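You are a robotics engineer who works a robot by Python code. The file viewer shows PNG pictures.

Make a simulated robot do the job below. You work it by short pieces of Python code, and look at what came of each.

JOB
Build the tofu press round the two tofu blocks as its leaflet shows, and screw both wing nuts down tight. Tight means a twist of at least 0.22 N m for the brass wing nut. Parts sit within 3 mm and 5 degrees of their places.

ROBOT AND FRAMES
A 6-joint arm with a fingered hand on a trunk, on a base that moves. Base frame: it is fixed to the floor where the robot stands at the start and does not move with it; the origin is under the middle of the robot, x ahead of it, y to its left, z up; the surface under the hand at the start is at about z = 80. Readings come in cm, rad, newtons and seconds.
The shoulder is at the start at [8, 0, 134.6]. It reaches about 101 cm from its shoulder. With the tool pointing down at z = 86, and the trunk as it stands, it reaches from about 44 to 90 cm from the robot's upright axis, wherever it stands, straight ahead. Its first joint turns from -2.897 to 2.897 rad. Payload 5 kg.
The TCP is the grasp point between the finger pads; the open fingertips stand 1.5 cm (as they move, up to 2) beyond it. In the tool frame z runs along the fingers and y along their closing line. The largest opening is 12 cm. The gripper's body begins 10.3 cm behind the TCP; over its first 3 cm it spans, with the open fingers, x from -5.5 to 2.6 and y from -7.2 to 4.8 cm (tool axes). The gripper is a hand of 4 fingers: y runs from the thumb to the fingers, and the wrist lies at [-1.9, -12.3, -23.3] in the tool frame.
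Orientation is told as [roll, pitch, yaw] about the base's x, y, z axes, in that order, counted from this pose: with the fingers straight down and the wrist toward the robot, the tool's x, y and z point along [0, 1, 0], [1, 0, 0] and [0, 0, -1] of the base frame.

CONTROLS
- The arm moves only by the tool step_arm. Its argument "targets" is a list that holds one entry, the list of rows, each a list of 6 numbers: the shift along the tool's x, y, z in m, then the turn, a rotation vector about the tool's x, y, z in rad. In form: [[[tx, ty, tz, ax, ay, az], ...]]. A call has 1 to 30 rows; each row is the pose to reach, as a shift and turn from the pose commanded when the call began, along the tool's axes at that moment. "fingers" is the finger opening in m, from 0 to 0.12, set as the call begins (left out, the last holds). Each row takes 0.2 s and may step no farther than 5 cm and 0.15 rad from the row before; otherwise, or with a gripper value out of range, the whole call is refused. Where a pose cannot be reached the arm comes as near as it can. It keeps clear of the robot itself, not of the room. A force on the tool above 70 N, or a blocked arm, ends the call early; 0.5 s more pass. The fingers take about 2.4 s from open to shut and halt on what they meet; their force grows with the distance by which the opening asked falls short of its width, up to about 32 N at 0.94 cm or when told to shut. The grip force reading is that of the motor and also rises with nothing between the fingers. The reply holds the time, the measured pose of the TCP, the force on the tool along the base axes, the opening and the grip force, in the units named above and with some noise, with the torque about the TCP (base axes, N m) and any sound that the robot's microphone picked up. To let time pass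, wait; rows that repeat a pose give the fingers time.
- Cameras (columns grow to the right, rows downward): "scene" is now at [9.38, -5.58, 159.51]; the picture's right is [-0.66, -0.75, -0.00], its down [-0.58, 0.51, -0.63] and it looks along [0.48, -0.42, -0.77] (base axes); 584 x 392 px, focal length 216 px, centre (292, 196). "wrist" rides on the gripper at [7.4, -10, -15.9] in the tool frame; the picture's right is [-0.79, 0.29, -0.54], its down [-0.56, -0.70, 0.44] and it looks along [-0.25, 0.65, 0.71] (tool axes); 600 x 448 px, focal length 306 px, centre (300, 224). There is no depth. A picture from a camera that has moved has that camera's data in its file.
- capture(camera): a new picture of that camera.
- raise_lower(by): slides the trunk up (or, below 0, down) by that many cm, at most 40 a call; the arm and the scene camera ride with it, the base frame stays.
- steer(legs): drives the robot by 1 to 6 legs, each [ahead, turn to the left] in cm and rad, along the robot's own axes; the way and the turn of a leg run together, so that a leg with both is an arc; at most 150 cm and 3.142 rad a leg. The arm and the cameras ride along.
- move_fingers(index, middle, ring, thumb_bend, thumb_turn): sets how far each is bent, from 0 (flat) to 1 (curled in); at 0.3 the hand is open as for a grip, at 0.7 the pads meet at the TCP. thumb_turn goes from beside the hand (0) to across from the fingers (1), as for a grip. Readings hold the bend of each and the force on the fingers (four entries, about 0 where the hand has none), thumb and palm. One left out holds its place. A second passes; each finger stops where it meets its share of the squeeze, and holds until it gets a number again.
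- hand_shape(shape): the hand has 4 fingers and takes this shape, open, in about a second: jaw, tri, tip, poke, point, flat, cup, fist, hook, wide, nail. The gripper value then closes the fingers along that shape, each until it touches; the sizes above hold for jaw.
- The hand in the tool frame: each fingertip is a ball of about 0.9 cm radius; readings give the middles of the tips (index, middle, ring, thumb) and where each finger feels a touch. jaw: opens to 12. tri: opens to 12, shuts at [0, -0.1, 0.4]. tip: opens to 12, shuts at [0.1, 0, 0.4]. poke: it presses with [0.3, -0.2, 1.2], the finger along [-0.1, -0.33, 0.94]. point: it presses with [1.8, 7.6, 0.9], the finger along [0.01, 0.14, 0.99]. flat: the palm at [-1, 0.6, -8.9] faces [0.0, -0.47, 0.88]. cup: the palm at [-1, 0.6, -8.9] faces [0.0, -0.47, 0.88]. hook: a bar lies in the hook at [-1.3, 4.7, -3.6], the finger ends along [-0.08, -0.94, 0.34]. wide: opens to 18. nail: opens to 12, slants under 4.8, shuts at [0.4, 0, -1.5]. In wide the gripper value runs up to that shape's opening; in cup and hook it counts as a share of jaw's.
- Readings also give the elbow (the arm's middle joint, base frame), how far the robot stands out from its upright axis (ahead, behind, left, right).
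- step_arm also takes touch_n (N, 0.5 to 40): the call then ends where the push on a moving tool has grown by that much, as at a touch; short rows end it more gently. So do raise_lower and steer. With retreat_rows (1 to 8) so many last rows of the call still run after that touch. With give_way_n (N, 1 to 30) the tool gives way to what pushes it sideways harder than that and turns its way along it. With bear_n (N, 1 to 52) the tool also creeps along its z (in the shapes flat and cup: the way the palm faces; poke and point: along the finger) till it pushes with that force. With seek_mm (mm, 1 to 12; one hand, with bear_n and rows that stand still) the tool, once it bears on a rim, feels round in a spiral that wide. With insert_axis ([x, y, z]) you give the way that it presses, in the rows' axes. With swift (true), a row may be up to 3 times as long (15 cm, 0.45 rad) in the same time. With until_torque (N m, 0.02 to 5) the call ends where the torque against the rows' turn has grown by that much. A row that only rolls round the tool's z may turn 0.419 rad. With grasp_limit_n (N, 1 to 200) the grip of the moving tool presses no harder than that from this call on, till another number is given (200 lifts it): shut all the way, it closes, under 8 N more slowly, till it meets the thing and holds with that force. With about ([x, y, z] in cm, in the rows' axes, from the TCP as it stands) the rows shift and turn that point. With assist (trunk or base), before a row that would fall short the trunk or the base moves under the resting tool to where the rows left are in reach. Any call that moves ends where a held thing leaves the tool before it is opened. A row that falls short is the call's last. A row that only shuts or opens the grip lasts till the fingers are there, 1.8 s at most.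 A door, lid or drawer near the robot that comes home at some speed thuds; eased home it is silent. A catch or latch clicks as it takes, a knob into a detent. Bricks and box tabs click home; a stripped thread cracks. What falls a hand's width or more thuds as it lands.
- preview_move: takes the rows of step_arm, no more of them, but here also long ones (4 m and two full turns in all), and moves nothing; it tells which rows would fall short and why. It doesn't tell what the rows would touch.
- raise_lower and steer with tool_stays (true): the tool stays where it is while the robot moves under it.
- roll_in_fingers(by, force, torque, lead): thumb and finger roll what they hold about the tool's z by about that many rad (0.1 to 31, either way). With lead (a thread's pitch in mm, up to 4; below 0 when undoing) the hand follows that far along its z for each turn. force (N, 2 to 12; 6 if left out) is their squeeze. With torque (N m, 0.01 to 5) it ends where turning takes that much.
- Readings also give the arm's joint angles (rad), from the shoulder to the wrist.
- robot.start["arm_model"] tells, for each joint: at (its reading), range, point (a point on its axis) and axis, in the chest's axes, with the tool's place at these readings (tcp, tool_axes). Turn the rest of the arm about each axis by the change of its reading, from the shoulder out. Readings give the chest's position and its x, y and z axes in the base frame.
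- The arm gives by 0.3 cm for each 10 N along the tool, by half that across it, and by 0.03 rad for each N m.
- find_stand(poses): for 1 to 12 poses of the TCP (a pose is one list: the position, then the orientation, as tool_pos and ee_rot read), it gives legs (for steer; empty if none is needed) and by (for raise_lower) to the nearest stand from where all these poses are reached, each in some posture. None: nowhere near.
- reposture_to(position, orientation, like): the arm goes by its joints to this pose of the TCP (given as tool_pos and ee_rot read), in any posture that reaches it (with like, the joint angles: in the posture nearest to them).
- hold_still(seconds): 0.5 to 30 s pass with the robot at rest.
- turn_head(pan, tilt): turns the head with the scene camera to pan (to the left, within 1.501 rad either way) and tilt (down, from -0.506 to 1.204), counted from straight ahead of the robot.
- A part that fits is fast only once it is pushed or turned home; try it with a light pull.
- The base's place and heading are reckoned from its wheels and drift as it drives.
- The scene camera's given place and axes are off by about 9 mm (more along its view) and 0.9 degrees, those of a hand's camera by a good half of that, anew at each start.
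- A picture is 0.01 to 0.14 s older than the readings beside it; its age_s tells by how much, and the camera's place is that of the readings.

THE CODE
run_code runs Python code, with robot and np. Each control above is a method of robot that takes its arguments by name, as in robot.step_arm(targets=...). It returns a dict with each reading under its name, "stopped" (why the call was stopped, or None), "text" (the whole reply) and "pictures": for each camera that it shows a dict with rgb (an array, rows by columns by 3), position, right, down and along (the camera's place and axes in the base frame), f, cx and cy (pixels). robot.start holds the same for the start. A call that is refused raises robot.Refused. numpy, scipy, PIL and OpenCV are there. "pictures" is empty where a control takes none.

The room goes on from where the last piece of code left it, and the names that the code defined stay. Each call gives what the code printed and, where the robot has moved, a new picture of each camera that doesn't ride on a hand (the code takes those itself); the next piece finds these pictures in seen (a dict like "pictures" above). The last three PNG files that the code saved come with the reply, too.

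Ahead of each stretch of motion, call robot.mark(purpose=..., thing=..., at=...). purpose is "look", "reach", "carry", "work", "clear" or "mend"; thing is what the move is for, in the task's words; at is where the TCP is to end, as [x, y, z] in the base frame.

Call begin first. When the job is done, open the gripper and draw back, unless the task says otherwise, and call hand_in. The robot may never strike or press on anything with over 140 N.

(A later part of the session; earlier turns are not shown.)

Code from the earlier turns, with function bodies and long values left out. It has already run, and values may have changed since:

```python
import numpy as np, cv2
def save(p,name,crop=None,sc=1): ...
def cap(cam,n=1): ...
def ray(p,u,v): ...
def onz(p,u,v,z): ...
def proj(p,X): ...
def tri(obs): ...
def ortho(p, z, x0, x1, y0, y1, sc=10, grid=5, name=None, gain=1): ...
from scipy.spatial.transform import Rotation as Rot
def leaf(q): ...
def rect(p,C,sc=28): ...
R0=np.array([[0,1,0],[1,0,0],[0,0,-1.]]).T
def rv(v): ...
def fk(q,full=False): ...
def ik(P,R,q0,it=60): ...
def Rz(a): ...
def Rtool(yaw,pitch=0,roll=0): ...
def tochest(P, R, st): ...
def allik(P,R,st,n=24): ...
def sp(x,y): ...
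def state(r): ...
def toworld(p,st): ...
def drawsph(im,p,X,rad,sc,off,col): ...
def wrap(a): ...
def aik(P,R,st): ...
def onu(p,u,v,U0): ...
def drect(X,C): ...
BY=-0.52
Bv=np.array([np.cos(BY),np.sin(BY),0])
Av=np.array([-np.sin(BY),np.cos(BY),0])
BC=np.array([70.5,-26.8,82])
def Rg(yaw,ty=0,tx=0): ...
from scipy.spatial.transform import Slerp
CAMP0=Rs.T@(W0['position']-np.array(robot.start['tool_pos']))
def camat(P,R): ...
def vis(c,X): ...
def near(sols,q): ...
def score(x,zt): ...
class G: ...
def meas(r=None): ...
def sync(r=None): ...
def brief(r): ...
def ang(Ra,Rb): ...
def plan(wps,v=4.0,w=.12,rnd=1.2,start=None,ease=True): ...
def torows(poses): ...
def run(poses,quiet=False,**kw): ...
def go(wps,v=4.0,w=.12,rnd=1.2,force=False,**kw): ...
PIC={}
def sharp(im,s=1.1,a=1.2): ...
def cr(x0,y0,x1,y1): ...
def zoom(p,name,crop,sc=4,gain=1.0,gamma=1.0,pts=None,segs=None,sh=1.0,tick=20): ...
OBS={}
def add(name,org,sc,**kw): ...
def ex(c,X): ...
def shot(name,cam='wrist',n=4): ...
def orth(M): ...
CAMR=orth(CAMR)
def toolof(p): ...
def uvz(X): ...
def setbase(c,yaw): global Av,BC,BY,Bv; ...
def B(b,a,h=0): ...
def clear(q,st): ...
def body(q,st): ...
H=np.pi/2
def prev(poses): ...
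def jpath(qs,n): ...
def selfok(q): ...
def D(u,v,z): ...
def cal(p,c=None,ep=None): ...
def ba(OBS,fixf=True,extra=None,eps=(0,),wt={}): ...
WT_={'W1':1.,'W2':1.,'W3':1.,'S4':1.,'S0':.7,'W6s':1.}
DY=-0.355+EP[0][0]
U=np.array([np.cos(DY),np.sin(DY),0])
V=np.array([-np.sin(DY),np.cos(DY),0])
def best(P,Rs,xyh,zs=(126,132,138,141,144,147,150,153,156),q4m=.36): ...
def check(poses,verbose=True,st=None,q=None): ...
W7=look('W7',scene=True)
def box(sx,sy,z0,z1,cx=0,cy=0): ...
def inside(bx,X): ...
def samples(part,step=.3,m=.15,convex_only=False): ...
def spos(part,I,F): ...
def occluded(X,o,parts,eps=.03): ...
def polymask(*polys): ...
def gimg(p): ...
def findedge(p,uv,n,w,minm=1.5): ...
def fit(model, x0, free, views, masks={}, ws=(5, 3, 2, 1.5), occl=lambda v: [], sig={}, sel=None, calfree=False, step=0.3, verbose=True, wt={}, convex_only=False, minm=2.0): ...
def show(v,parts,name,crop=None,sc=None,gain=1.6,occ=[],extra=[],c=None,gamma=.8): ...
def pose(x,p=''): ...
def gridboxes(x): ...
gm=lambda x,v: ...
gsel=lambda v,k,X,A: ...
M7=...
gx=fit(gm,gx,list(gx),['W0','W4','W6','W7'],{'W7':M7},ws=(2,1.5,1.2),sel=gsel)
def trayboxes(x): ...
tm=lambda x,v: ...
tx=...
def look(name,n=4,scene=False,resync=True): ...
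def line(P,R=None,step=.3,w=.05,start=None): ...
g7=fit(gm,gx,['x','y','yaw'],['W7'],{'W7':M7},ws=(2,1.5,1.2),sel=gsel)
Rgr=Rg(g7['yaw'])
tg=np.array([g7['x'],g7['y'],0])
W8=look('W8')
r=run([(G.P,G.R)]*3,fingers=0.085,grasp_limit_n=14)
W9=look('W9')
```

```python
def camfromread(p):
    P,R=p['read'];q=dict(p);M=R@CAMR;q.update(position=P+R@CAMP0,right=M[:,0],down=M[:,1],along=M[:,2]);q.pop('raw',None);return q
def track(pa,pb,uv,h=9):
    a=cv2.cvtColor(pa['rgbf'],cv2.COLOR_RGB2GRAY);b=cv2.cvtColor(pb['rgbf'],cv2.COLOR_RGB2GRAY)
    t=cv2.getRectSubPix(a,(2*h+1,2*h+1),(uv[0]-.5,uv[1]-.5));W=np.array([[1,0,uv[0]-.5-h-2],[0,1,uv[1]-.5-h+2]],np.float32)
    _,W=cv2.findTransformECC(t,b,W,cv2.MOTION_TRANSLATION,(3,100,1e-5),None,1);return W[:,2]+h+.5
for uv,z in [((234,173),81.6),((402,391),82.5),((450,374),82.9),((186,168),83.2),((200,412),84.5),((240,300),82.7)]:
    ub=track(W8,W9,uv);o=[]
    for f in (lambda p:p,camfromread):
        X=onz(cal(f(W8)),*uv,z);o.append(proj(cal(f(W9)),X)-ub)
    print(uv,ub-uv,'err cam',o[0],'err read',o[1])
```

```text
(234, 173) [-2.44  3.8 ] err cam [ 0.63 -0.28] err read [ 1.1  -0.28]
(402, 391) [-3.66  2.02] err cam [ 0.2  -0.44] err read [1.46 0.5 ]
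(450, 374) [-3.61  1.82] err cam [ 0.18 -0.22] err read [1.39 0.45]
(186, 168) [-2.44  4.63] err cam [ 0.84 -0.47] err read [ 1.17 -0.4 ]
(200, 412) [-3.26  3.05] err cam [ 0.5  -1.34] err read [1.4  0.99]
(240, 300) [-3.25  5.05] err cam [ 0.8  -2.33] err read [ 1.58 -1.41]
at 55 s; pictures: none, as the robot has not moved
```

```python
add('W7',(0,0),2.3,gFL=(393,777),gBL=(531,552),gBR=(718,676),bBR=(371,526),trayBL=(462,511),nut1=(754,923),hF=(861,890))
add('W8',(150,150),4,gFL=(245,627),gBL=(495,170),trayBL=(338,78),nut1=(1008,966),hF=(1201,896),bBR=(160,66))
TIPO=[('W8',0,(150+679/4,150+234/4)),('W8',1,(150+765/4,150+293/4)),('W9',0,(150+665/4,150+272/4)),('W9',1,(150+752/4,150+332/4)),('W6',0,(876/2.7,100+285/2.7)),('W6',1,(931/2.7,100+327/2.7))]
def tipres(c):
    o=[]
    for n,i,uv in TIPO:
        P,R=toolof(PIC[n]);o.append(proj(cal(PIC[n],c),P+R@PIC[n]['tips'][i])-uv)
    return np.concatenate(o)
def ex2(c,X):
    g=np.mean([X[k] for k in ('gFL','gBL','gBR','gFR')],0)
    return np.r_[ex(c,X),tipres(c)/1.5,(g[2]-82.14)/.05]
CAL,EP,PT,r=ba(OBS,True,ex2,wt=WT_);print('cost',r.cost,np.round(CAL['w'],4).tolist(),np.round(CAL['s'],4).tolist(),np.round(EP[0],4).tolist());print(tipres(CAL))
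for k,X in PT.items(): print(k,X,'uv %.1f %.1f'%(X@U,X@V),{n:np.round(proj(cal(PIC[n]),X)-uv,1).tolist() for n,uv in OBS[k].items() if n[0]=='W'})
gc=np.mean([PT[k] for k in ('gFL','gBL','gBR','gFR')],0);gx.update(x=gc[0],y=gc[1],z=gc[2])
M8=polymask([(250,378),(266,345),(288,332),(318,312),(335,285),(350,252),(325,236),(304,210),(400,128),(425,116),(600,140),(600,420),(490,295),(385,358),(325,398),(275,415),(252,410)])
gx=fit(gm,gx,list(gx),['W6','W7','W8'],{'W7':M7,'W8':M8},ws=(2,1.5,1.2),sel=gsel)
g9=fit(gm,gx,['x','y','z','yaw'],['W9'],{'W9':M8},ws=(3,2,1.2),sel=gsel)
P,R=W9['tool'];print('grid in tool',R.T@(pose(g9)[1]-P))
show('W8',gm(gx,0),'a.png',(150,150,480,420),4);
```

```text
cost 62.28670773663929 [-0.6145, 0.4427, -0.1708, -0.0022, -0.0049, -0.0049, 0.0, -0.0] [0.2451, -0.3921, 1.8543, -0.0076, 0.0014, 0.0097, 0.0, -0.0] [-0.0171, -0.102, -0.1118, 0.0255]
[-0.27 -2.62 -0.64 -0.17 -0.37 -0.35  0.63 -0.58  0.81 -0.1   0.84  0.25]
wash1 [ 34.31 -42.47  81.45] uv 47.4 -27.1 {'W0': [-0.3, 0.1], 'W1': [0.7, -0.2], 'W2': [0.0, 0.6], 'W3': [0.4, -1.1], 'W6s': [0.3, -0.0]}
hN [ 33.8  -58.59  82.31] uv 52.8 -42.3 {'W0': [-0.2, 0.2], 'W1': [0.5, 0.0], 'W2': [0.1, -0.2]}
hF [ 55.81 -67.17  82.28] uv 76.4 -42.3 {'W0': [-0.2, 0.2], 'W1': [0.5, 0.0], 'W2': [0.3, 0.1], 'W3': [0.3, -0.2], 'W6': [-0.4, -0.2], 'W4': [-0.4, -0.0], 'W7': [0.2, -0.6], 'W8': [0.2, 0.4]}
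trayFL [ 31.37 -33.94  81.25] uv 41.6 -20.2 {'W0': [-0.5, 0.2], 'W1': [1.1, -0.6], 'W2': [0.4, 0.2], 'W6s': [-0.6, -1.6]}
foot [ 48.63 -32.65  80.39] uv 57.2 -12.7 {'W0': [-0.1, -0.0], 'W1': [0.8, 0.0], 'W2': [-0.0, 0.0]}
bFR [ 51.35 -34.46  82.78] uv 60.4 -13.4 {'W1': [0.0, -0.8], 'W2': [0.0, 0.5]}
bBR [ 67.94 -45.85  82.77] uv 80.0 -18.0 {'W0': [-0.2, -0.3], 'W1': [0.8, -0.9], 'W2': [0.8, -1.2], 'W6': [-0.2, 0.8], 'W4': [-0.4, -0.3], 'W7': [-0.3, -1.4], 'W8': [0.7, 0.7]}
gFL [ 59.7  -47.87  82.17] uv 73.0 -22.9 {'W0': [-0.1, 0.2], 'W1': [0.4, 0.1], 'W2': [-0.3, 0.8], 'W6': [-0.4, -0.6], 'W4': [0.6, -0.3], 'W7': [-0.2, -0.7], 'W8': [0.1, 1.0]}
gBL [ 68.38 -51.94  82.19] uv 82.6 -23.5 {'W0': [0.0, 0.5], 'W1': [1.3, 0.1], 'W2': [1.1, -0.0], 'W6': [-0.1, 0.4], 'W4': [0.1, 0.2], 'W7': [-0.2, -0.1], 'W8': [-0.0, -0.2]}
gBR [ 64.27 -60.7   82.18] uv 81.9 -33.2 {'W0': [-0.3, 0.2], 'W1': [0.5, -1.0], 'W2': [0.4, -0.1], 'W6': [-0.1, 0.2], 'W4': [0.2, 0.3], 'W7': [-0.1, -0.3]}
gFR [ 55.62 -56.58  82.14] uv 72.4 -32.5 {'W0': [0.6, -0.2], 'W1': [0.1, -0.2], 'W2': [0.5, -0.1], 'W6': [-0.4, 0.1], 'W4': [0.0, 0.1]}
t1a [ 30.9  -67.49  85.5 ] uv 53.3 -51.6 {'W0': [-0.2, -0.0], 'W1': [0.8, 0.2]}
t1b [ 29.23 -71.53  85.5 ] uv 53.2 -56.0 {'W0': [-0.0, 0.0], 'W1': [0.1, -0.1]}
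t2a [ 28.3  -74.25  85.5 ] uv 53.3 -58.9 {'W0': [-0.1, -0.1], 'W1': [0.4, 0.3]}
t2b [ 26.57 -78.35  85.5 ] uv 53.2 -63.3 {'W0': [0.0, -0.2], 'W1': [-0.1, 1.0]}
nut2 [ 29.93 -81.34  81.89] uv 57.4 -64.9 {'W0': [-0.2, 0.1], 'W1': [0.7, -0.2], 'W6s': [0.2, -0.3]}
nut1 [ 54.94 -61.67  81.88] uv 73.6 -37.5 {'W0': [-0.2, 0.8], 'W1': [0.4, -0.2], 'W2': [0.4, 0.1], 'W6': [-0.5, -0.2], 'W4': [-0.1, -0.4], 'W7': [-0.1, -0.8], 'W8': [0.4, 0.7]}
mat1 [ 21.34 -62.96  81.85] uv 42.8 -50.9 {'W0': [-0.0, 0.1], 'W1': [0.1, -0.3]}
mat2 [ 16.45 -75.62  81.84] uv 42.8 -64.5 {'W0': [0.1, -0.0], 'W1': [-0.3, 0.2]}
rodR [ 61.05 -38.4   96.59] uv 70.8 -13.6 {'W1': [2.0, 1.0], 'W2': [0.7, 1.2], 'W6': [-0.0, 0.3], 'W4': [-0.5, -0.6], 'W6s': [0.5, -0.6]}
rodRf [ 61.05 -38.34  82.8 ] uv 70.8 -13.5 {'W1': [0.0, 0.8], 'W2': [-0.2, 0.9], 'W6': [0.4, -0.2], 'W4': [-0.1, 0.1]}
lid2 [ 41.75 -87.46  82.1 ] uv 70.7 -66.3 {'W1': [0.2, -0.3], 'W2': [-0.1, 0.2], 'W6': [-0.3, -0.0], 'W4': [0.2, -0.0]}
wash2 [ 31.8  -76.31  80.98] uv 57.4 -59.5 {'W1': [0.7, -0.4], 'W6s': [-0.2, 0.2]}
rodL [ 74.67 -18.92  96.59] uv 76.4 9.5 {'W2': [0.4, 0.4], 'W6s': [-0.1, -0.5]}
lTR [ 44.77 -31.14 106.55] uv 53.0 -12.7 {'W2': [-0.2, 0.2], 'W6s': [-0.0, -0.5]}
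rodLf [ 74.68 -18.93  82.8 ] uv 76.5 9.5 {'W2': [-1.2, 0.7]}
lBL [45.99 13.67 80.25] uv 37.9 29.4 {'W3': [0.1, -0.1], 'W6s': [1.0, -0.3]}
lBR [ 30.79 -25.61  80.25] uv 38.0 -12.7 {'W3': [0.0, -0.2], 'W6s': [0.0, 0.4]}
lTL [ 59.85   8.19 106.55] uv 52.8 29.4 {'W6s': [-0.1, -0.6]}
sl1 [ 45.72 -97.48  90.6 ] uv 78.0 -74.2 {'W2': [0.2, -0.1], 'W6': [-0.5, -0.0], 'W4': [0.6, -0.0], 'W6s': [-0.5, 0.3]}
sl2 [ 40.21 -95.51  90.61] uv 72.2 -74.4 {'W6': [-0.5, -0.2], 'W4': [0.4, 0.2], 'W6s': [0.5, 0.2]}
deskBR [  55.65 -111.35   76.29] uv 92.3 -83.5 {}
trayBL [ 70.43 -49.44  80.81] uv 83.6 -20.5 {'W6': [-0.7, -0.1], 'W4': [-0.5, -0.3], 'W2': [-0.5, -0.7], 'W1': [0.4, 0.2], 'W7': [0.3, -0.8], 'W8': [0.3, 1.2]}
x=61.955(0.008) y=-54.225(0.010) z=82.247(0.018) yaw=-0.441(0.001) gw=9.548(0.014) gl=9.762(0.015) gt=1.280(0.030) sw=0.409(0.005) sp=1.383(0.002) sl=7.578(0.045)
{'W6': (472, 0.32), 'W7': (391, 0.1), 'W8': (320, 0.17)}
x=61.886(0.010) y=-54.186(0.009) z=82.181(0.018) yaw=-0.435(0.001)
{'W9': (339, 0.14)}
grid in tool [ 0.02 -0.09  0.99]
at 55 s; pictures: a.png
```

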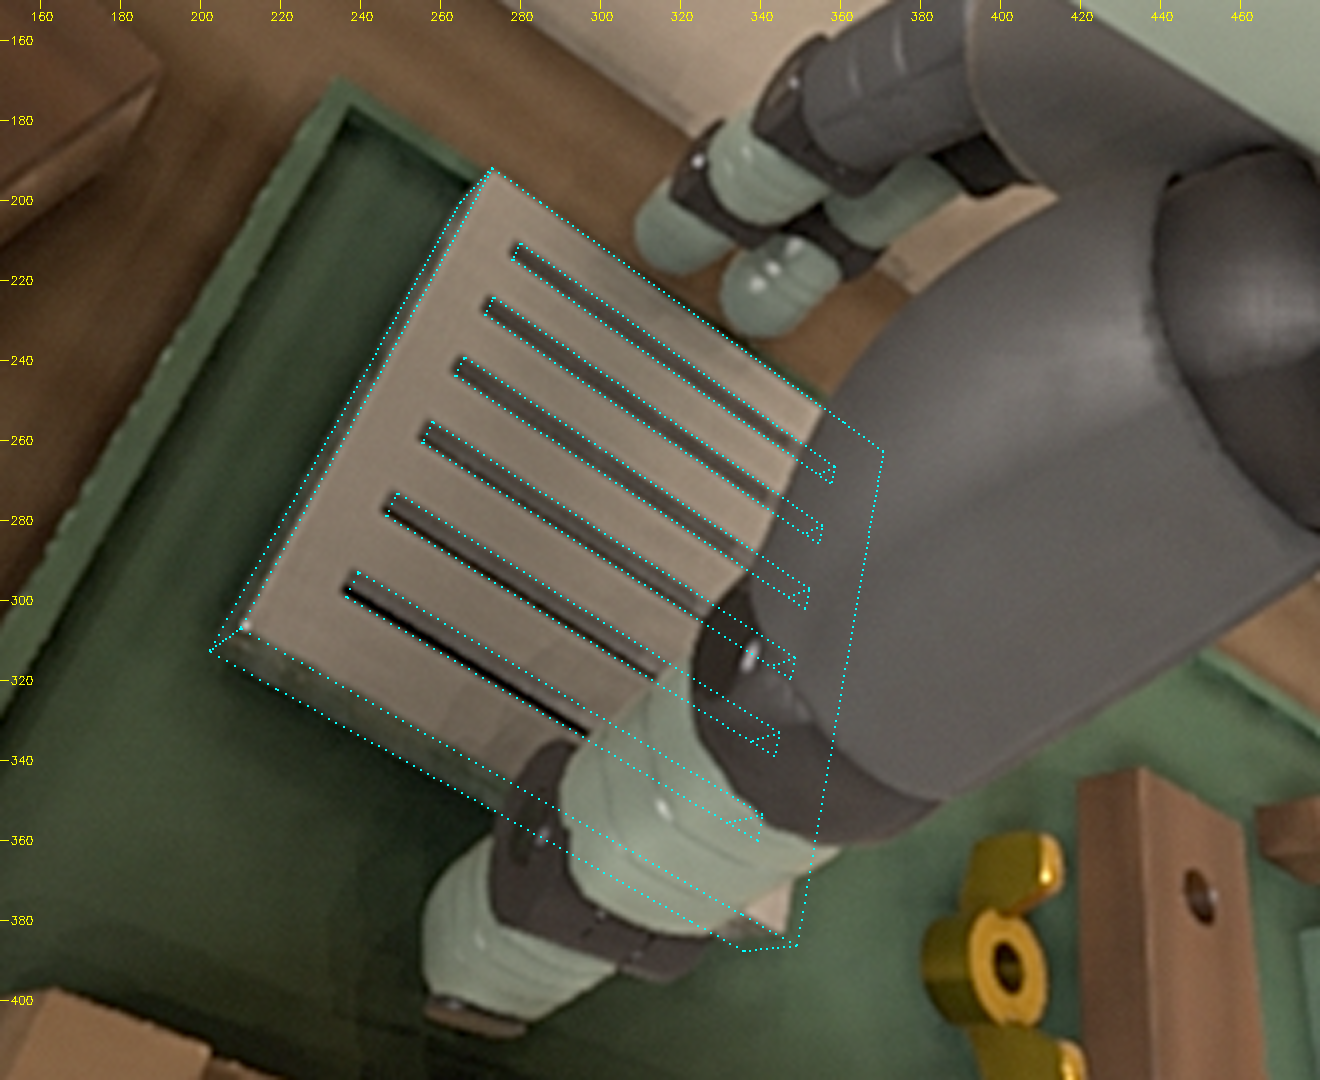

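```python
G.P,G.R=W8['tool']
robot.mark(purpose='mend',thing='drain grid (grip it lower)',at=[61.9,-54.2,82.6])
run([(G.P,G.R)]*2+line(G.P+[0,0,-.28],step=.14)+[(G.P+[0,0,-.28],G.R)],fingers=0.106)
r=run([(G.P,G.R)]*4,fingers=0.085,grasp_limit_n=14);print(r['fingertips'],r.get('touch'))
```

```text
t 57.3 pos [61.72, -54.29, 82.63] rot [-0.004, -0.007, -0.442] F [0.0, -0.6, -0.3] M [0.01, 0.01, -0.02] w 10.51 ff 0.3 [0.0, 0.0, 0.0, 0.0, 0.0, 0.0] stop None q [-0.674, 0.243, 0.0, 1.229, 0.002, -0.819, -0.009] z 151.71
  >> joints allow a turn about the tool's z of: [1.571, -1.222]
  >> stops so far: 2
t 59.0 pos [61.8, -54.38, 82.62] rot [-0.004, -0.009, -0.441] F [4.3, -2.5, 0.7] M [0.02, 0.06, 0.08] w 9.61 ff 13.7 [7.9, 6.4, 0.0, 0.0, 9.9, 0.0] stop None q [-0.674, 0.246, 0.0, 1.225, 0.003, -0.817, -0.012] z 151.74
  >> mean force: [2.14, -1.25, -0.05]
  >> touch: [[1.08, 5.09, 0.47], [-1.45, 5.66, 1.11], -, [-0.02, -4.46, 0.55]]
  >> joints allow a turn about the tool's z of: [1.571, -1.222]
  >> stops so far: 2
[[1.2, 5.71, 0.51], [-1.15, 5.89, 0.52], [-3.23, -0.72, -7.49], [-0.05, -5.3, 0.43]] [[1.08, 5.09, 0.47], [-1.45, 5.66, 1.11], None, [-0.02, -4.46, 0.55]]
at 59 s; pictures: scene
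```

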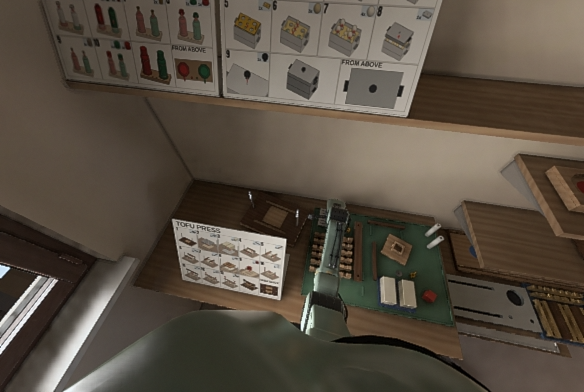

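```python
robot.mark(purpose='carry',thing='drain grid',at=[67.8,-28.6,84.2])
P0=G.P.copy()
r=run([(P0+[0,0,h],G.R) for h in (.08,.18,.3,.45,.7,1.1,1.7,2.4,3.)]);print(r['fingertips'],r.get('touch'))
W10=look('W10')
show('W10',[(pose(g9)[0],pose(g9)[1]+[0,0,3],gridboxes(gx))],'a.png',(150,150,480,420),4);
```

```text
t 61.3 pos [61.84, -54.33, 85.77] rot [-0.004, -0.007, -0.442] F [0.2, 0.0, -0.5] M [-0.03, 0.02, 0.01] w 9.34 ff 13.8 [6.9, 4.7, 0.0, 0.0, 11.6, 0.0] stop None q [-0.674, 0.229, 0.0, 1.34, 0.002, -0.915, -0.009] z 151.74
  >> touch: [[1.16, 4.89, 0.58], [-1.13, 4.89, 0.61], -, [0.17, -4.78, 0.46]]
  >> joints allow a turn about the tool's z of: [1.745, -1.396]
  >> stops so far: 2
[[1.01, 5.57, 0.48], [-1.19, 5.62, 0.53], [-3.35, -0.5, -7.71], [0.1, -5.39, 0.39]] [[1.16, 4.89, 0.58], [-1.13, 4.89, 0.61], None, [0.17, -4.78, 0.46]]
W10 cam [ 61.79 -54.33  85.72] [-0.0005, -0.0055, -0.4435] read [61.82, -54.32, 85.74] [-0.004, -0.007, -0.442] w 9.34 tips [[1.01, 5.57, 0.48], [-1.19, 5.62, 0.53], [-3.35, -0.5, -7.71], [0.1, -5.39, 0.39]] ff [6.8, 4.6, 0.0, 0.0, 11.4, 0.1] meanF [0.38, 0.13, -1.06] M [-0.02, -0.03, -0.01]
at 62 s; pictures: scene, a.png
```

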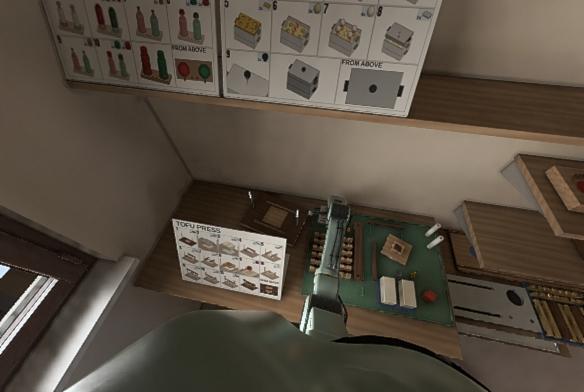

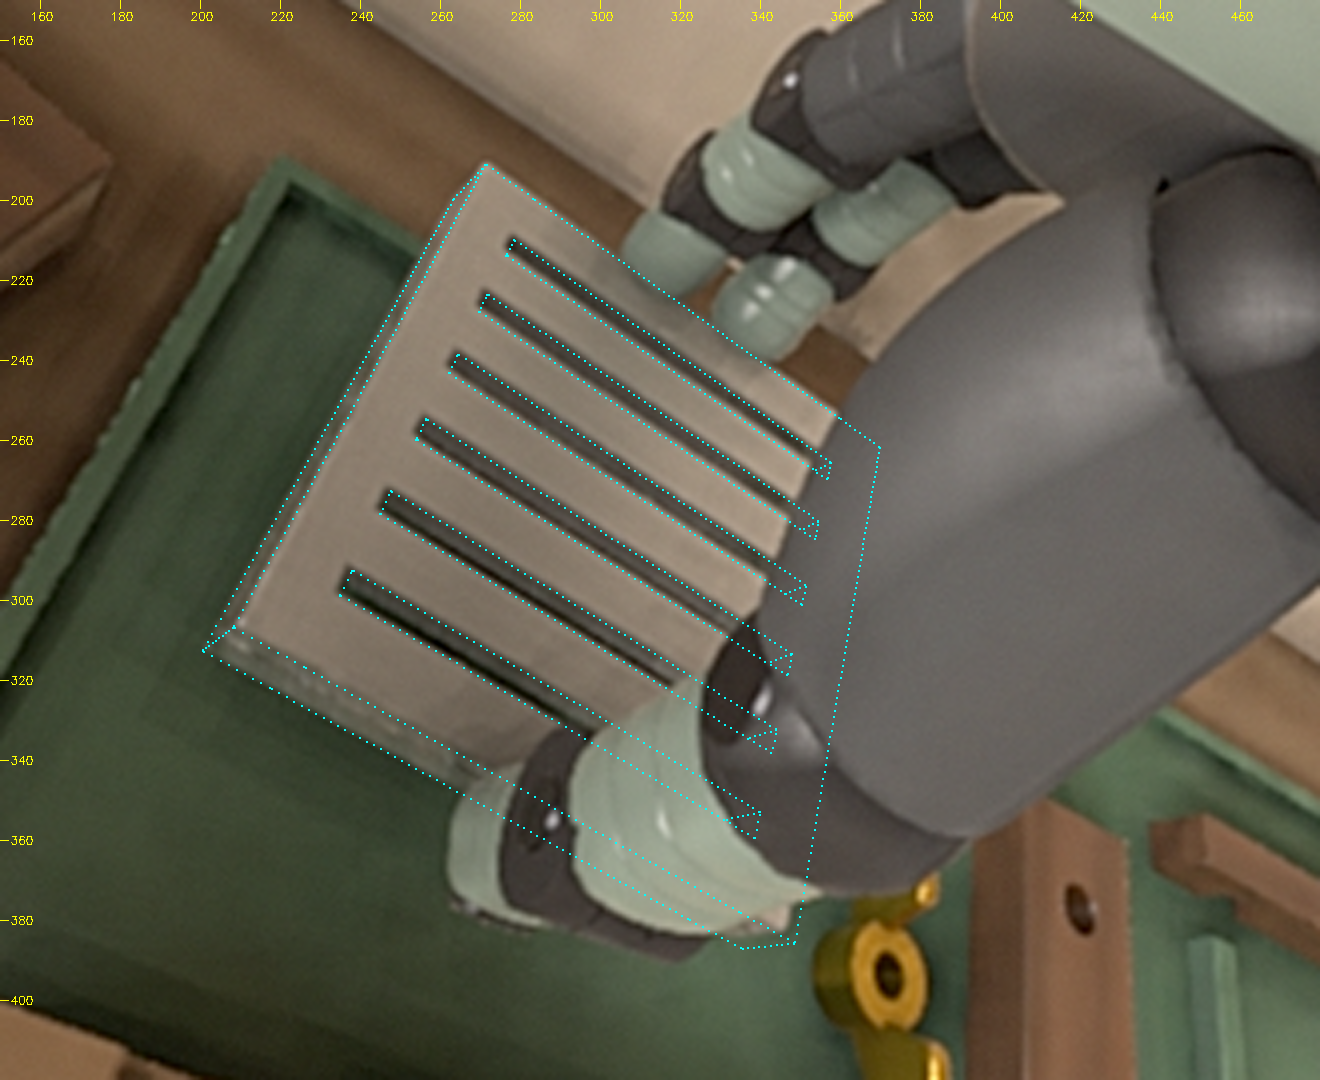

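```python
LEAF=np.array([PT['lTL'],PT['lTR'],PT['lBR'],PT['lBL']])
d=PT['rodL']-PT['rodR'];setbase([*(PT['rodL']+PT['rodR'])[:2]/2,PT['rodRf'][2]],np.arctan2(-d[0],d[1]));print(BC,BY)
def trunk(by,**kw):
    z0=G.last['tool_pos'][2];r=robot.raise_lower(by=by,**kw);G.last=r
    if not kw.get('tool_stays'): G.P=G.P+[0,0,r['tool_pos'][2]-z0]
    print('trunk',r['chest position'],r['tool_pos'],r['stopped']);return r
trunk(4.2)
Rp=Rg(BY+H)
wps=[(G.P+[-1,1,8.5],Rg(-.2)),(np.r_[B(2,-12.5)[:2],100.5],Rg(BY+H-.3)),(np.r_[B(2,-7)[:2],100.],Rp)]
poses=plan(wps);assert check(poses);print(prev(poses)['text'][:100])
print(np.array([[(P-BC)@Bv,(P-BC)@Av,P[2]] for P,R in poses]).T)
run(poses)
W11=look('W11',scene=True)
zoom(W11,'a.png',(0,0,600,448),2.3,1.7,.8,pts=proj(cal(W11),np.array([PT[k] for k in ('bBR','bFR','rodL','rodLf','rodR','rodRf')]+[BC])));
zoom(PIC['W11s'],'b.png',(200,140,400,300),6,1.6,.8);
```

```text
[ 67.86 -28.66  82.8 ] -0.6102795219946721
trunk [3.97, -22.93, 155.54] [61.75, -54.3, 89.93] None
rows 15 max dq 0.12 clear leaflet/wall [11.   4.8] min q4 1.32 |q6| 0.95-1.55 qend [-0.82  0.45  0.    1.32  0.61 -1.55 -1.21]
every row is in reach
fingertips at the last pose, as now bent (base frame): [[67.8, -30.3, 99.4], [
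[[  9.61   9.24   8.64   7.92   7.1    6.27   5.44   4.59   3.75   2.93   2.3    2.02   2.     2.     2.  ]
 [-24.49 -24.43 -24.17 -23.36 -21.97 -20.42 -18.88 -17.3  -15.75 -14.21 -12.48 -10.59  -8.66  -7.41  -7.  ]
 [ 90.65  92.9   96.04  98.09  98.82  99.09  99.37  99.65  99.92 100.19 100.35 100.32 100.15 100.04 100.  ]]
t 66.4 pos [65.37, -35.79, 100.0] rot [0.0, 0.004, 0.95] F [0.2, 0.5, 0.2] M [-0.02, -0.04, -0.01] w 8.56 ff 0.0 [0.0, 0.1, 0.0, 0.1, 0.0, 0.0] stop stopped in row 15: the held thing left the tool; the commanded pose is now the measured one q [-0.815, 0.445, 0.0, 1.321, 0.607, -1.546, -1.204] z 155.64
  >> joints allow a turn about the tool's z of: [3.491, -1.047]
  >> stops so far: 2
  >> stopped in row 15: the held thing left the tool; the commanded pose is now the measured one
W11 cam [ 65.6  -35.77 100.06] [0.0016, 0.0066, 0.9487] read [65.38, -35.79, 99.99] [0.0, 0.004, 0.95] w 8.59 tips [[1.24, 5.11, 0.45], [-1.16, 5.05, 0.41], [-3.28, -0.83, -6.54], [0.04, -5.18, 0.47]] ff [0.0, 0.0, 0.0, 0.0, 0.0, 0.0] meanF [0.05, -0.31, -0.22] M [0.0, 0.02, 0.01]
at 67 s; pictures: scene, a.png, b.png
```

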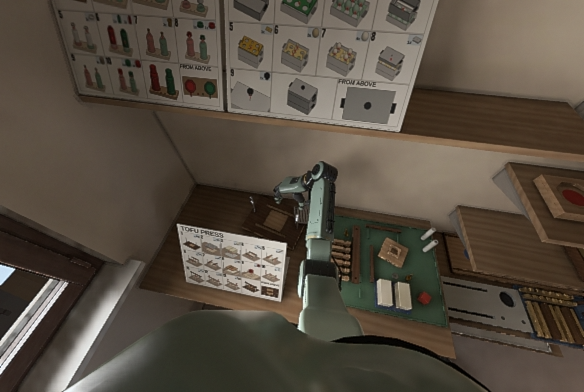

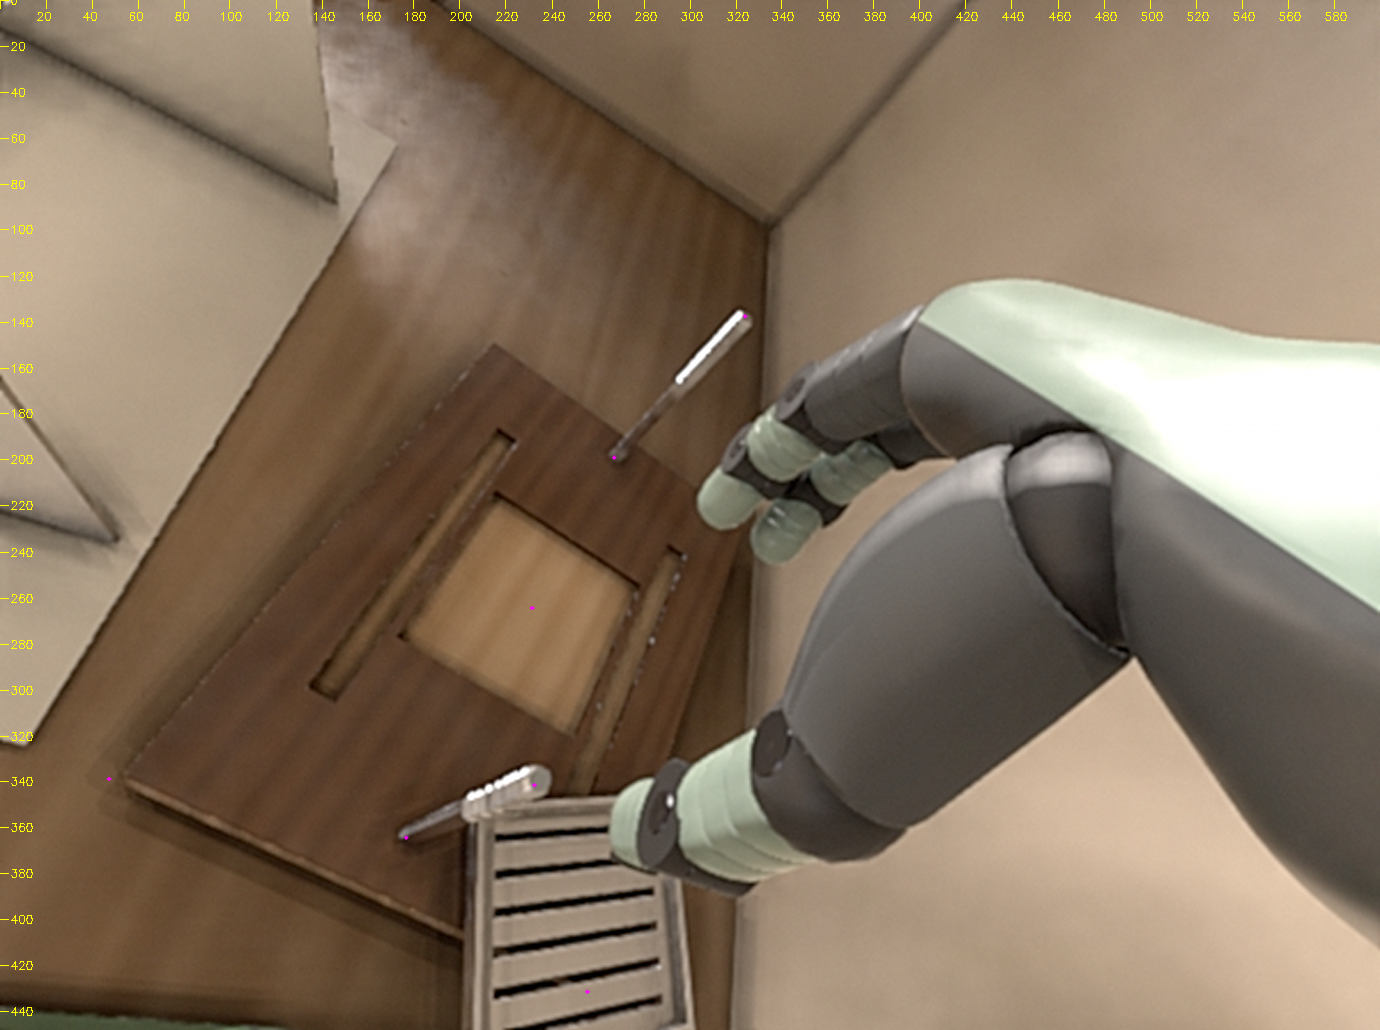

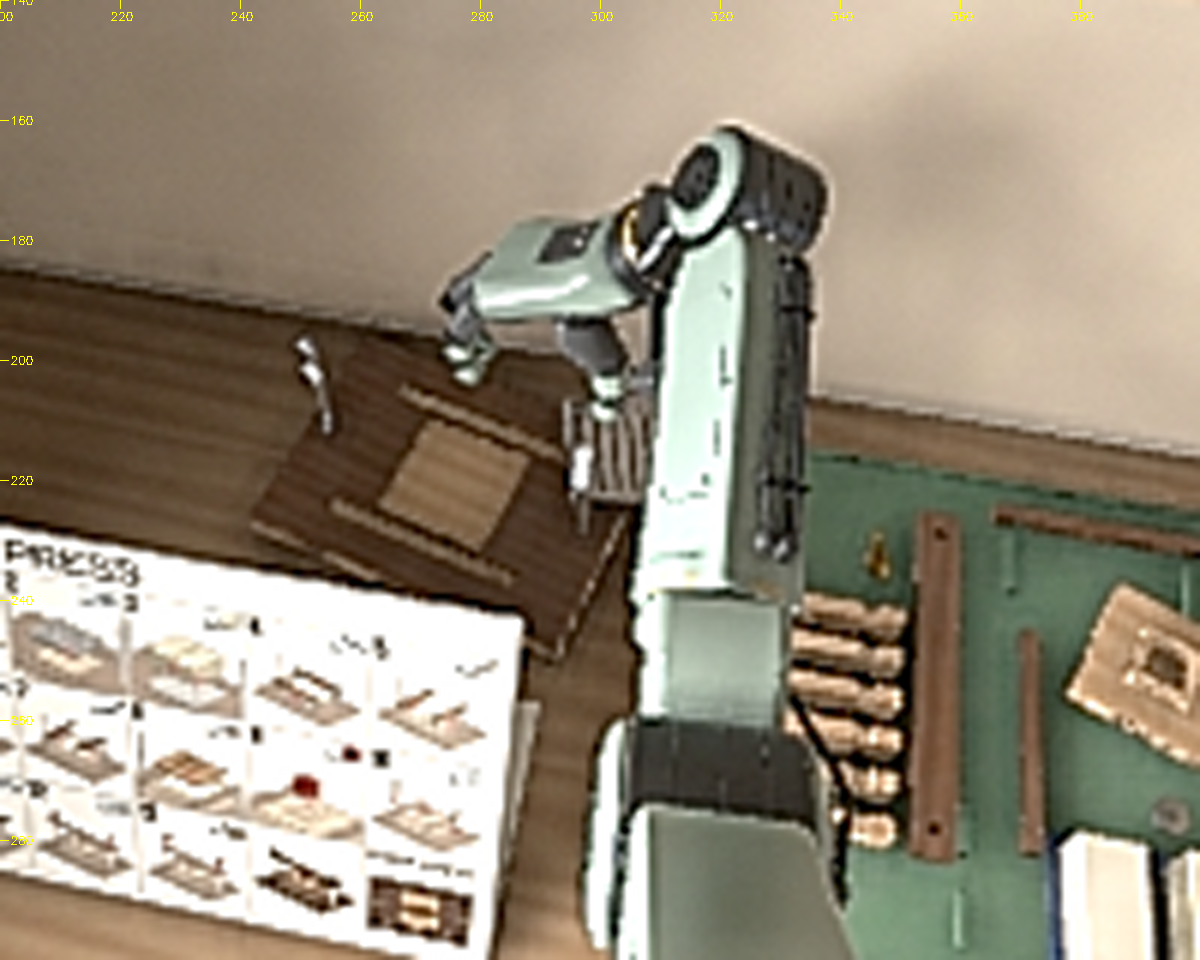

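```python
print(G.log[-1])
zoom(W11,'a.png',(150,310,340,448),7,1.5,.8);zoom(PIC['W11s'],'b.png',(270,185,330,245),16,1.8,.8,tick=10);
```

```text
t: 66.4
tool_pos: [65.37, -35.79, 100.0]
ee_rot: [0.0, 0.004, 0.95]
contact_force: [0.2, 0.5, 0.2]
moment: [-0.02, -0.04, -0.01]
gripper_width: 8.56
finger_force: 0.0
shape: tri
bend: [0.42, 0.42, 0.95, 0.42, 0.99]
finger forces: [0.0, 0.1, 0.0, 0.1, 0.0, 0.0]
fingertips: [[1.24, 5.11, 0.45], [-1.16, 5.05, 0.41], [-3.28, -0.83, -6.54], [0.04, -5.18, 0.47]]
joint angles: [-0.815, 0.445, 0.0, 1.321, 0.607, -1.546, -1.204]
elbow: [27.48, -36.61, 120.61]
joints allow a turn about the tool's z of: [3.491, -1.047]
trunk travel left (down, up): [-83.6, 0.4]
robot x, y, heading: [4.14, -22.88, -1.125]
stands out: [52.2, 29.6, 58.6, 33.8]
chest position: [3.93, -22.92, 155.64]
chest axes: [[0.432, -0.9019, 0.0], [0.9019, 0.432, 0.0001], [-0.0001, 0.0, 1.0]]
head pan, tilt: [0.949, 0.951]
stops so far: 2
stopped in row 15: the held thing left the tool; the commanded pose is now the measured one
at 67 s; pictures: a.png, b.png
```

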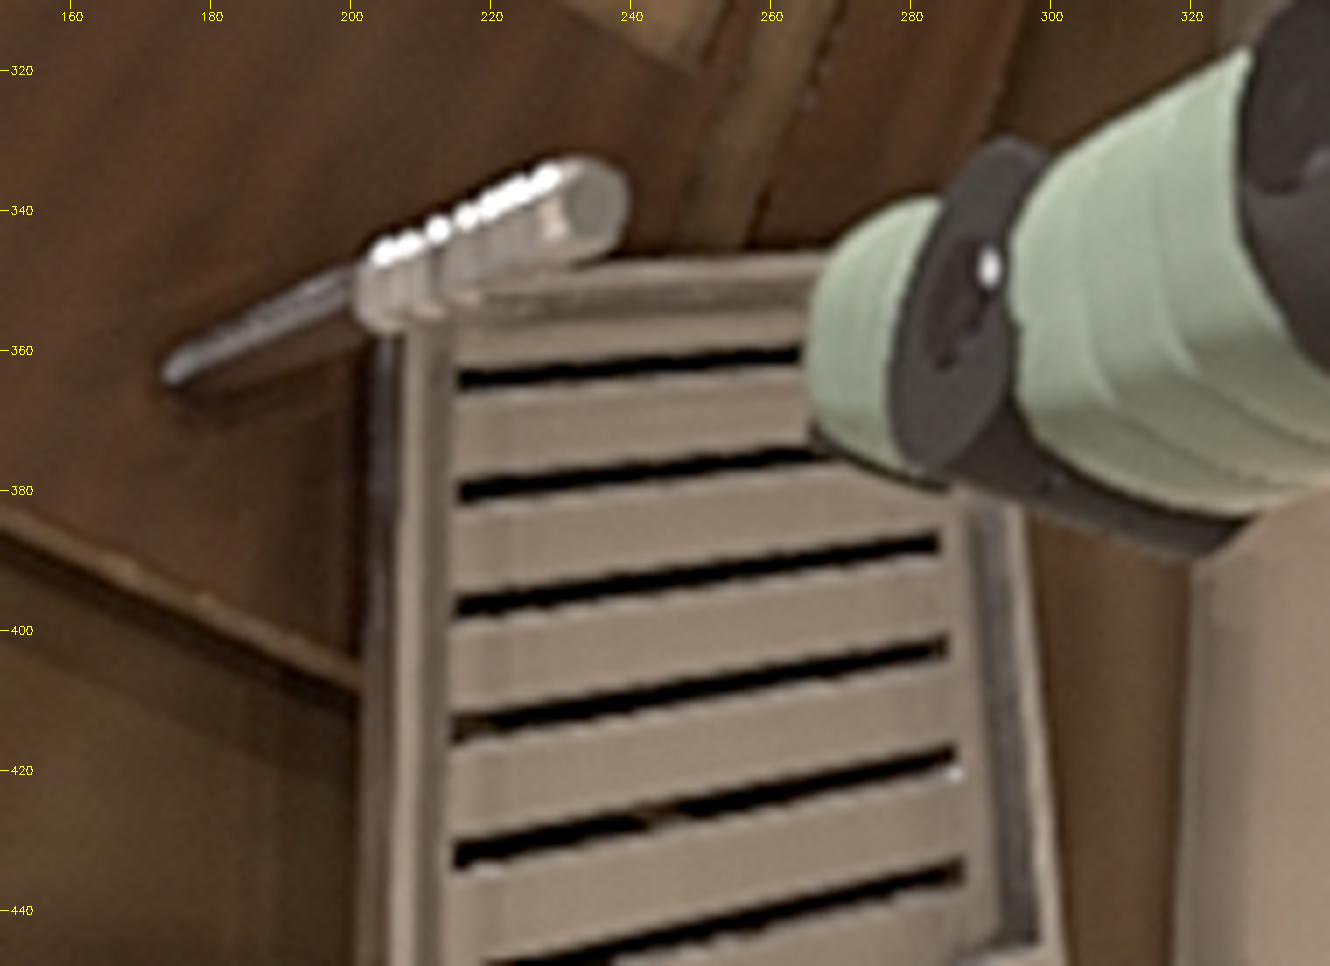

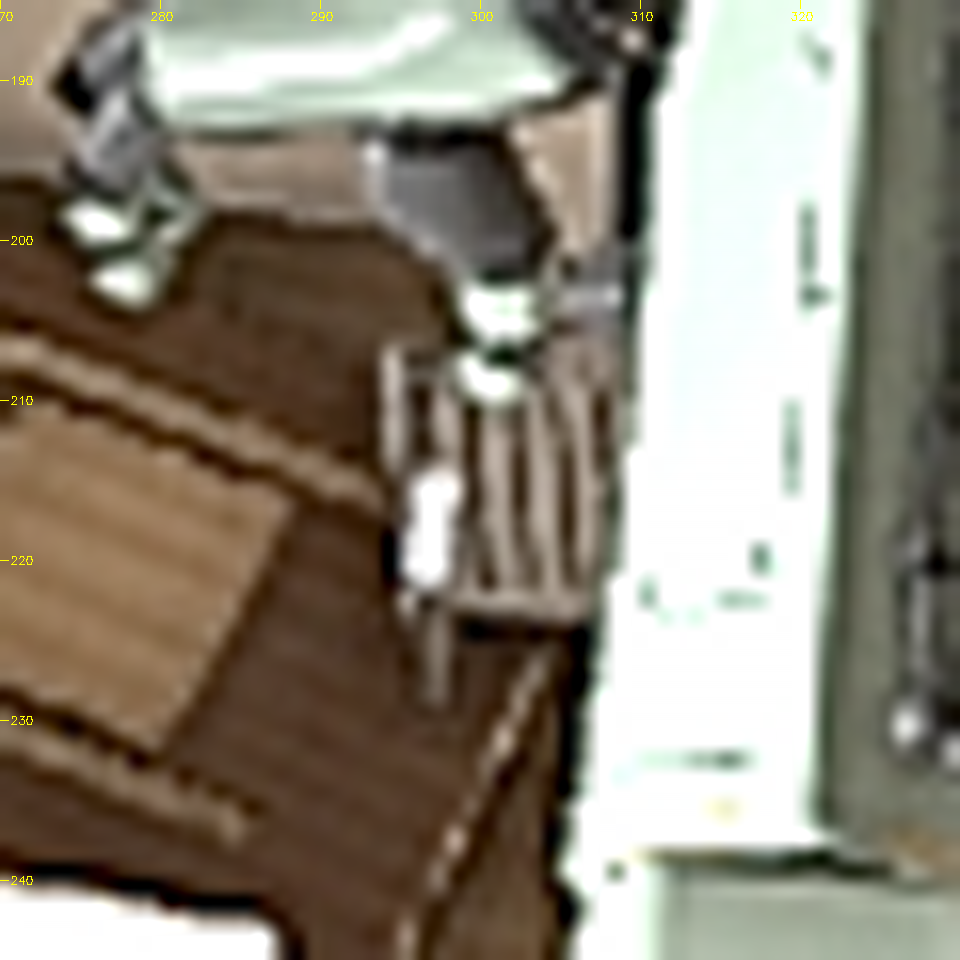

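```python
def baseboxes(x):  # local x=b, y=a, top z=0
    W,L,T,pw,pl,pd,gb,gw,gl,gd=[x[k] for k in ('W','L','T','pw','pl','pd','gb','grw','grl','gd')]
    o=[[[-W/2,-L/2,-T],[W/2,L/2,-max(pd,gd)-.001]]]
    o=[[[-W/2,-L/2,-T],[W/2,L/2,-pd]]]
    o+=[[[-W/2,s1,-pd],[W/2,s2,0]] for s1,s2 in ((-L/2,-gl/2),(gl/2,L/2))]
    o+=[[[s1,-gl/2,-pd],[s2,gl/2,0]] for s1,s2 in ((-W/2,-gb-gw/2),(-gb+gw/2,-pw/2),(pw/2,gb-gw/2),(gb+gw/2,W/2))]
    o+=[[[-pw/2,s1,-pd],[pw/2,s2,0]] for s1,s2 in ((-gl/2,-pl/2),(pl/2,gl/2))]
    return o
c11=cal(W11)
def ba_(X): X=np.asarray(X)-BC;return np.stack([X@Bv,X@Av,X[...,2]],-1)
for n,uv in dict(FL=(494,343),FR=(127,783),pFL=(495,493),pBL=(641,587),pFR=(398,636),pBR=(573,736),gFL1=(499,429),gFL2=(518,441),gFR1=(309,686),gFR2=(335,701),gBL1=(670,545),gBL2=(686,555)).items(): print(n,ba_(onz(c11,uv[0]/2.3,uv[1]/2.3,82.8)))
zoom(W11,'a.png',(30,130,330,420),4.5,2.2,.8);
```

```text
FL [-9.8  13.91 -0.  ]
FR [ -9.67 -14.11  -0.  ]
pFL [-4.79  4.74 -0.  ]
pBL [ 4.98  4.8  -0.  ]
pFR [-4.8  -4.75 -0.  ]
pBR [ 4.79 -4.78 -0.  ]
gFL1 [-6.59  8.58 -0.  ]
gFL2 [-5.35  8.64 -0.  ]
gFR1 [-6.64 -8.43 -0.  ]
gFR2 [-5.44 -8.48 -0.  ]
gBL1 [ 5.64  8.59 -0.  ]
gBL2 [ 6.86  8.65 -0.  ]
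at 67 s; pictures: a.png
```

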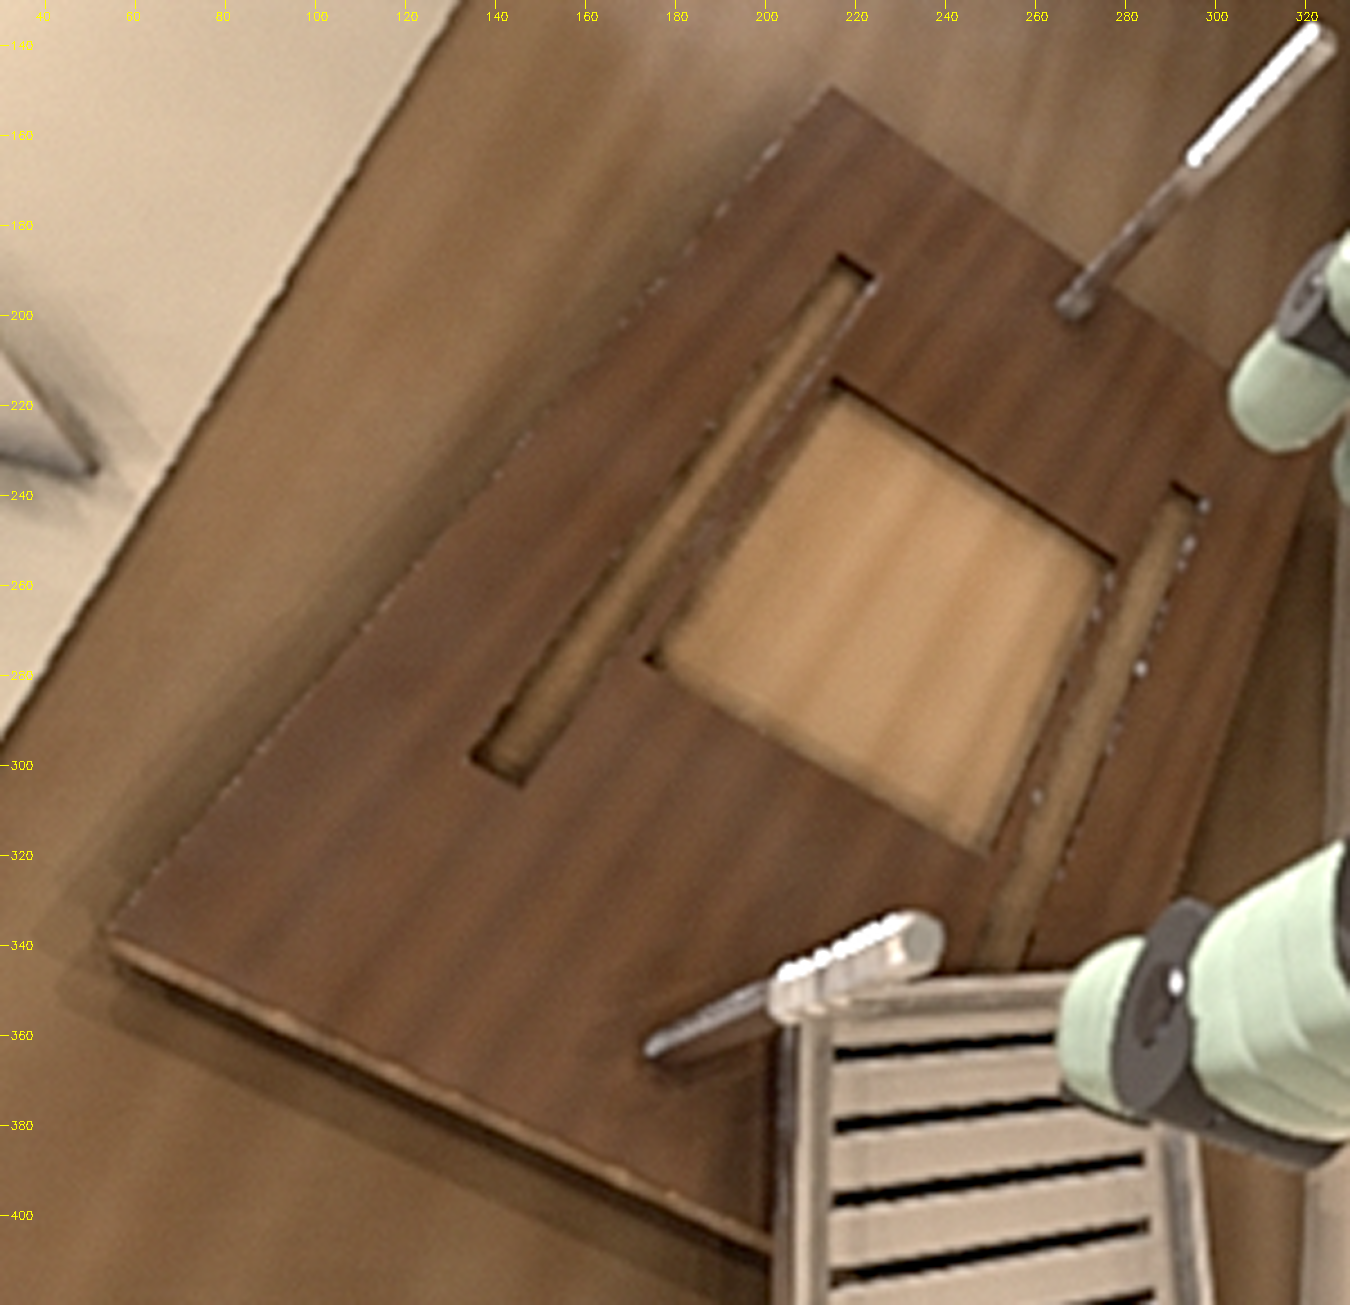

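```python
bx_=dict(x=BC[0],y=BC[1],z=82.7,yaw=BY,W=19.6,L=28.1,T=2.2,pw=9.75,pl=9.75,pd=.4,gb=6.1,grw=1.3,grl=17.15)
def bm(x,v):
    y=dict(x);y['gd']=y['pd'];return [(*pose(x),baseboxes(y))]
M11=polymask([(260,360),(268,338),(318,305),(335,255),(300,222),(400,128),(425,116),(600,140),(600,448),(195,448),(196,360),(170,368),(172,358),(230,328),(242,335),(240,344)])
leafp=lambda:[(np.array([(LEAF[0]-LEAF[3])/np.linalg.norm(LEAF[0]-LEAF[3]),V,np.cross((LEAF[0]-LEAF[3])/np.linalg.norm(LEAF[0]-LEAF[3]),V)]).T,LEAF[2],[[[0,-.2,-.4],[30.5,42.3,.2]]])]
vs=['W11','W6','W7','W8','W9','W10','W0','W1','W2','W4']
MK={'W7':M7,'W8':M8,'W9':M8,'W10':M8,'W11':M11}
bx_=fit(bm,bx_,list(bx_),vs,MK,ws=(3,2,1.5,1.2),occl=lambda v:leafp(),step=.4,wt={'W1':.4,'W2':.4,'W0':.6},minm=1.5)
show('W11',bm(bx_,0),'a.png',(30,130,330,420),4.2,2.2);show('W7',bm(bx_,0),'b.png',(0,60,200,380),3.5,2.2);show('W2',bm(bx_,0),'c.png',(90,50,270,220),6,2.2);
```

```text
x=67.963(0.012) y=-28.649(0.010) z=82.448(0.017) yaw=-0.610(0.000) W=20.257(0.019) L=28.295(0.023) T=2.115(0.019) pw=9.648(0.017) pl=9.632(0.022) pd=0.045(0.017) gb=6.114(0.007) grw=1.125(0.009) grl=16.996(0.050)
{'W11': (539, 0.25), 'W6': (309, 0.22), 'W7': (137, 0.61), 'W8': (110, 0.43), 'W9': (105, 0.33), 'W10': (124, 0.2), 'W0': (136, 0.19), 'W1': (678, 0.46), 'W2': (672, 0.38), 'W4': (299, 0.2)}
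at 67 s; pictures: a.png, b.png, c.png
```

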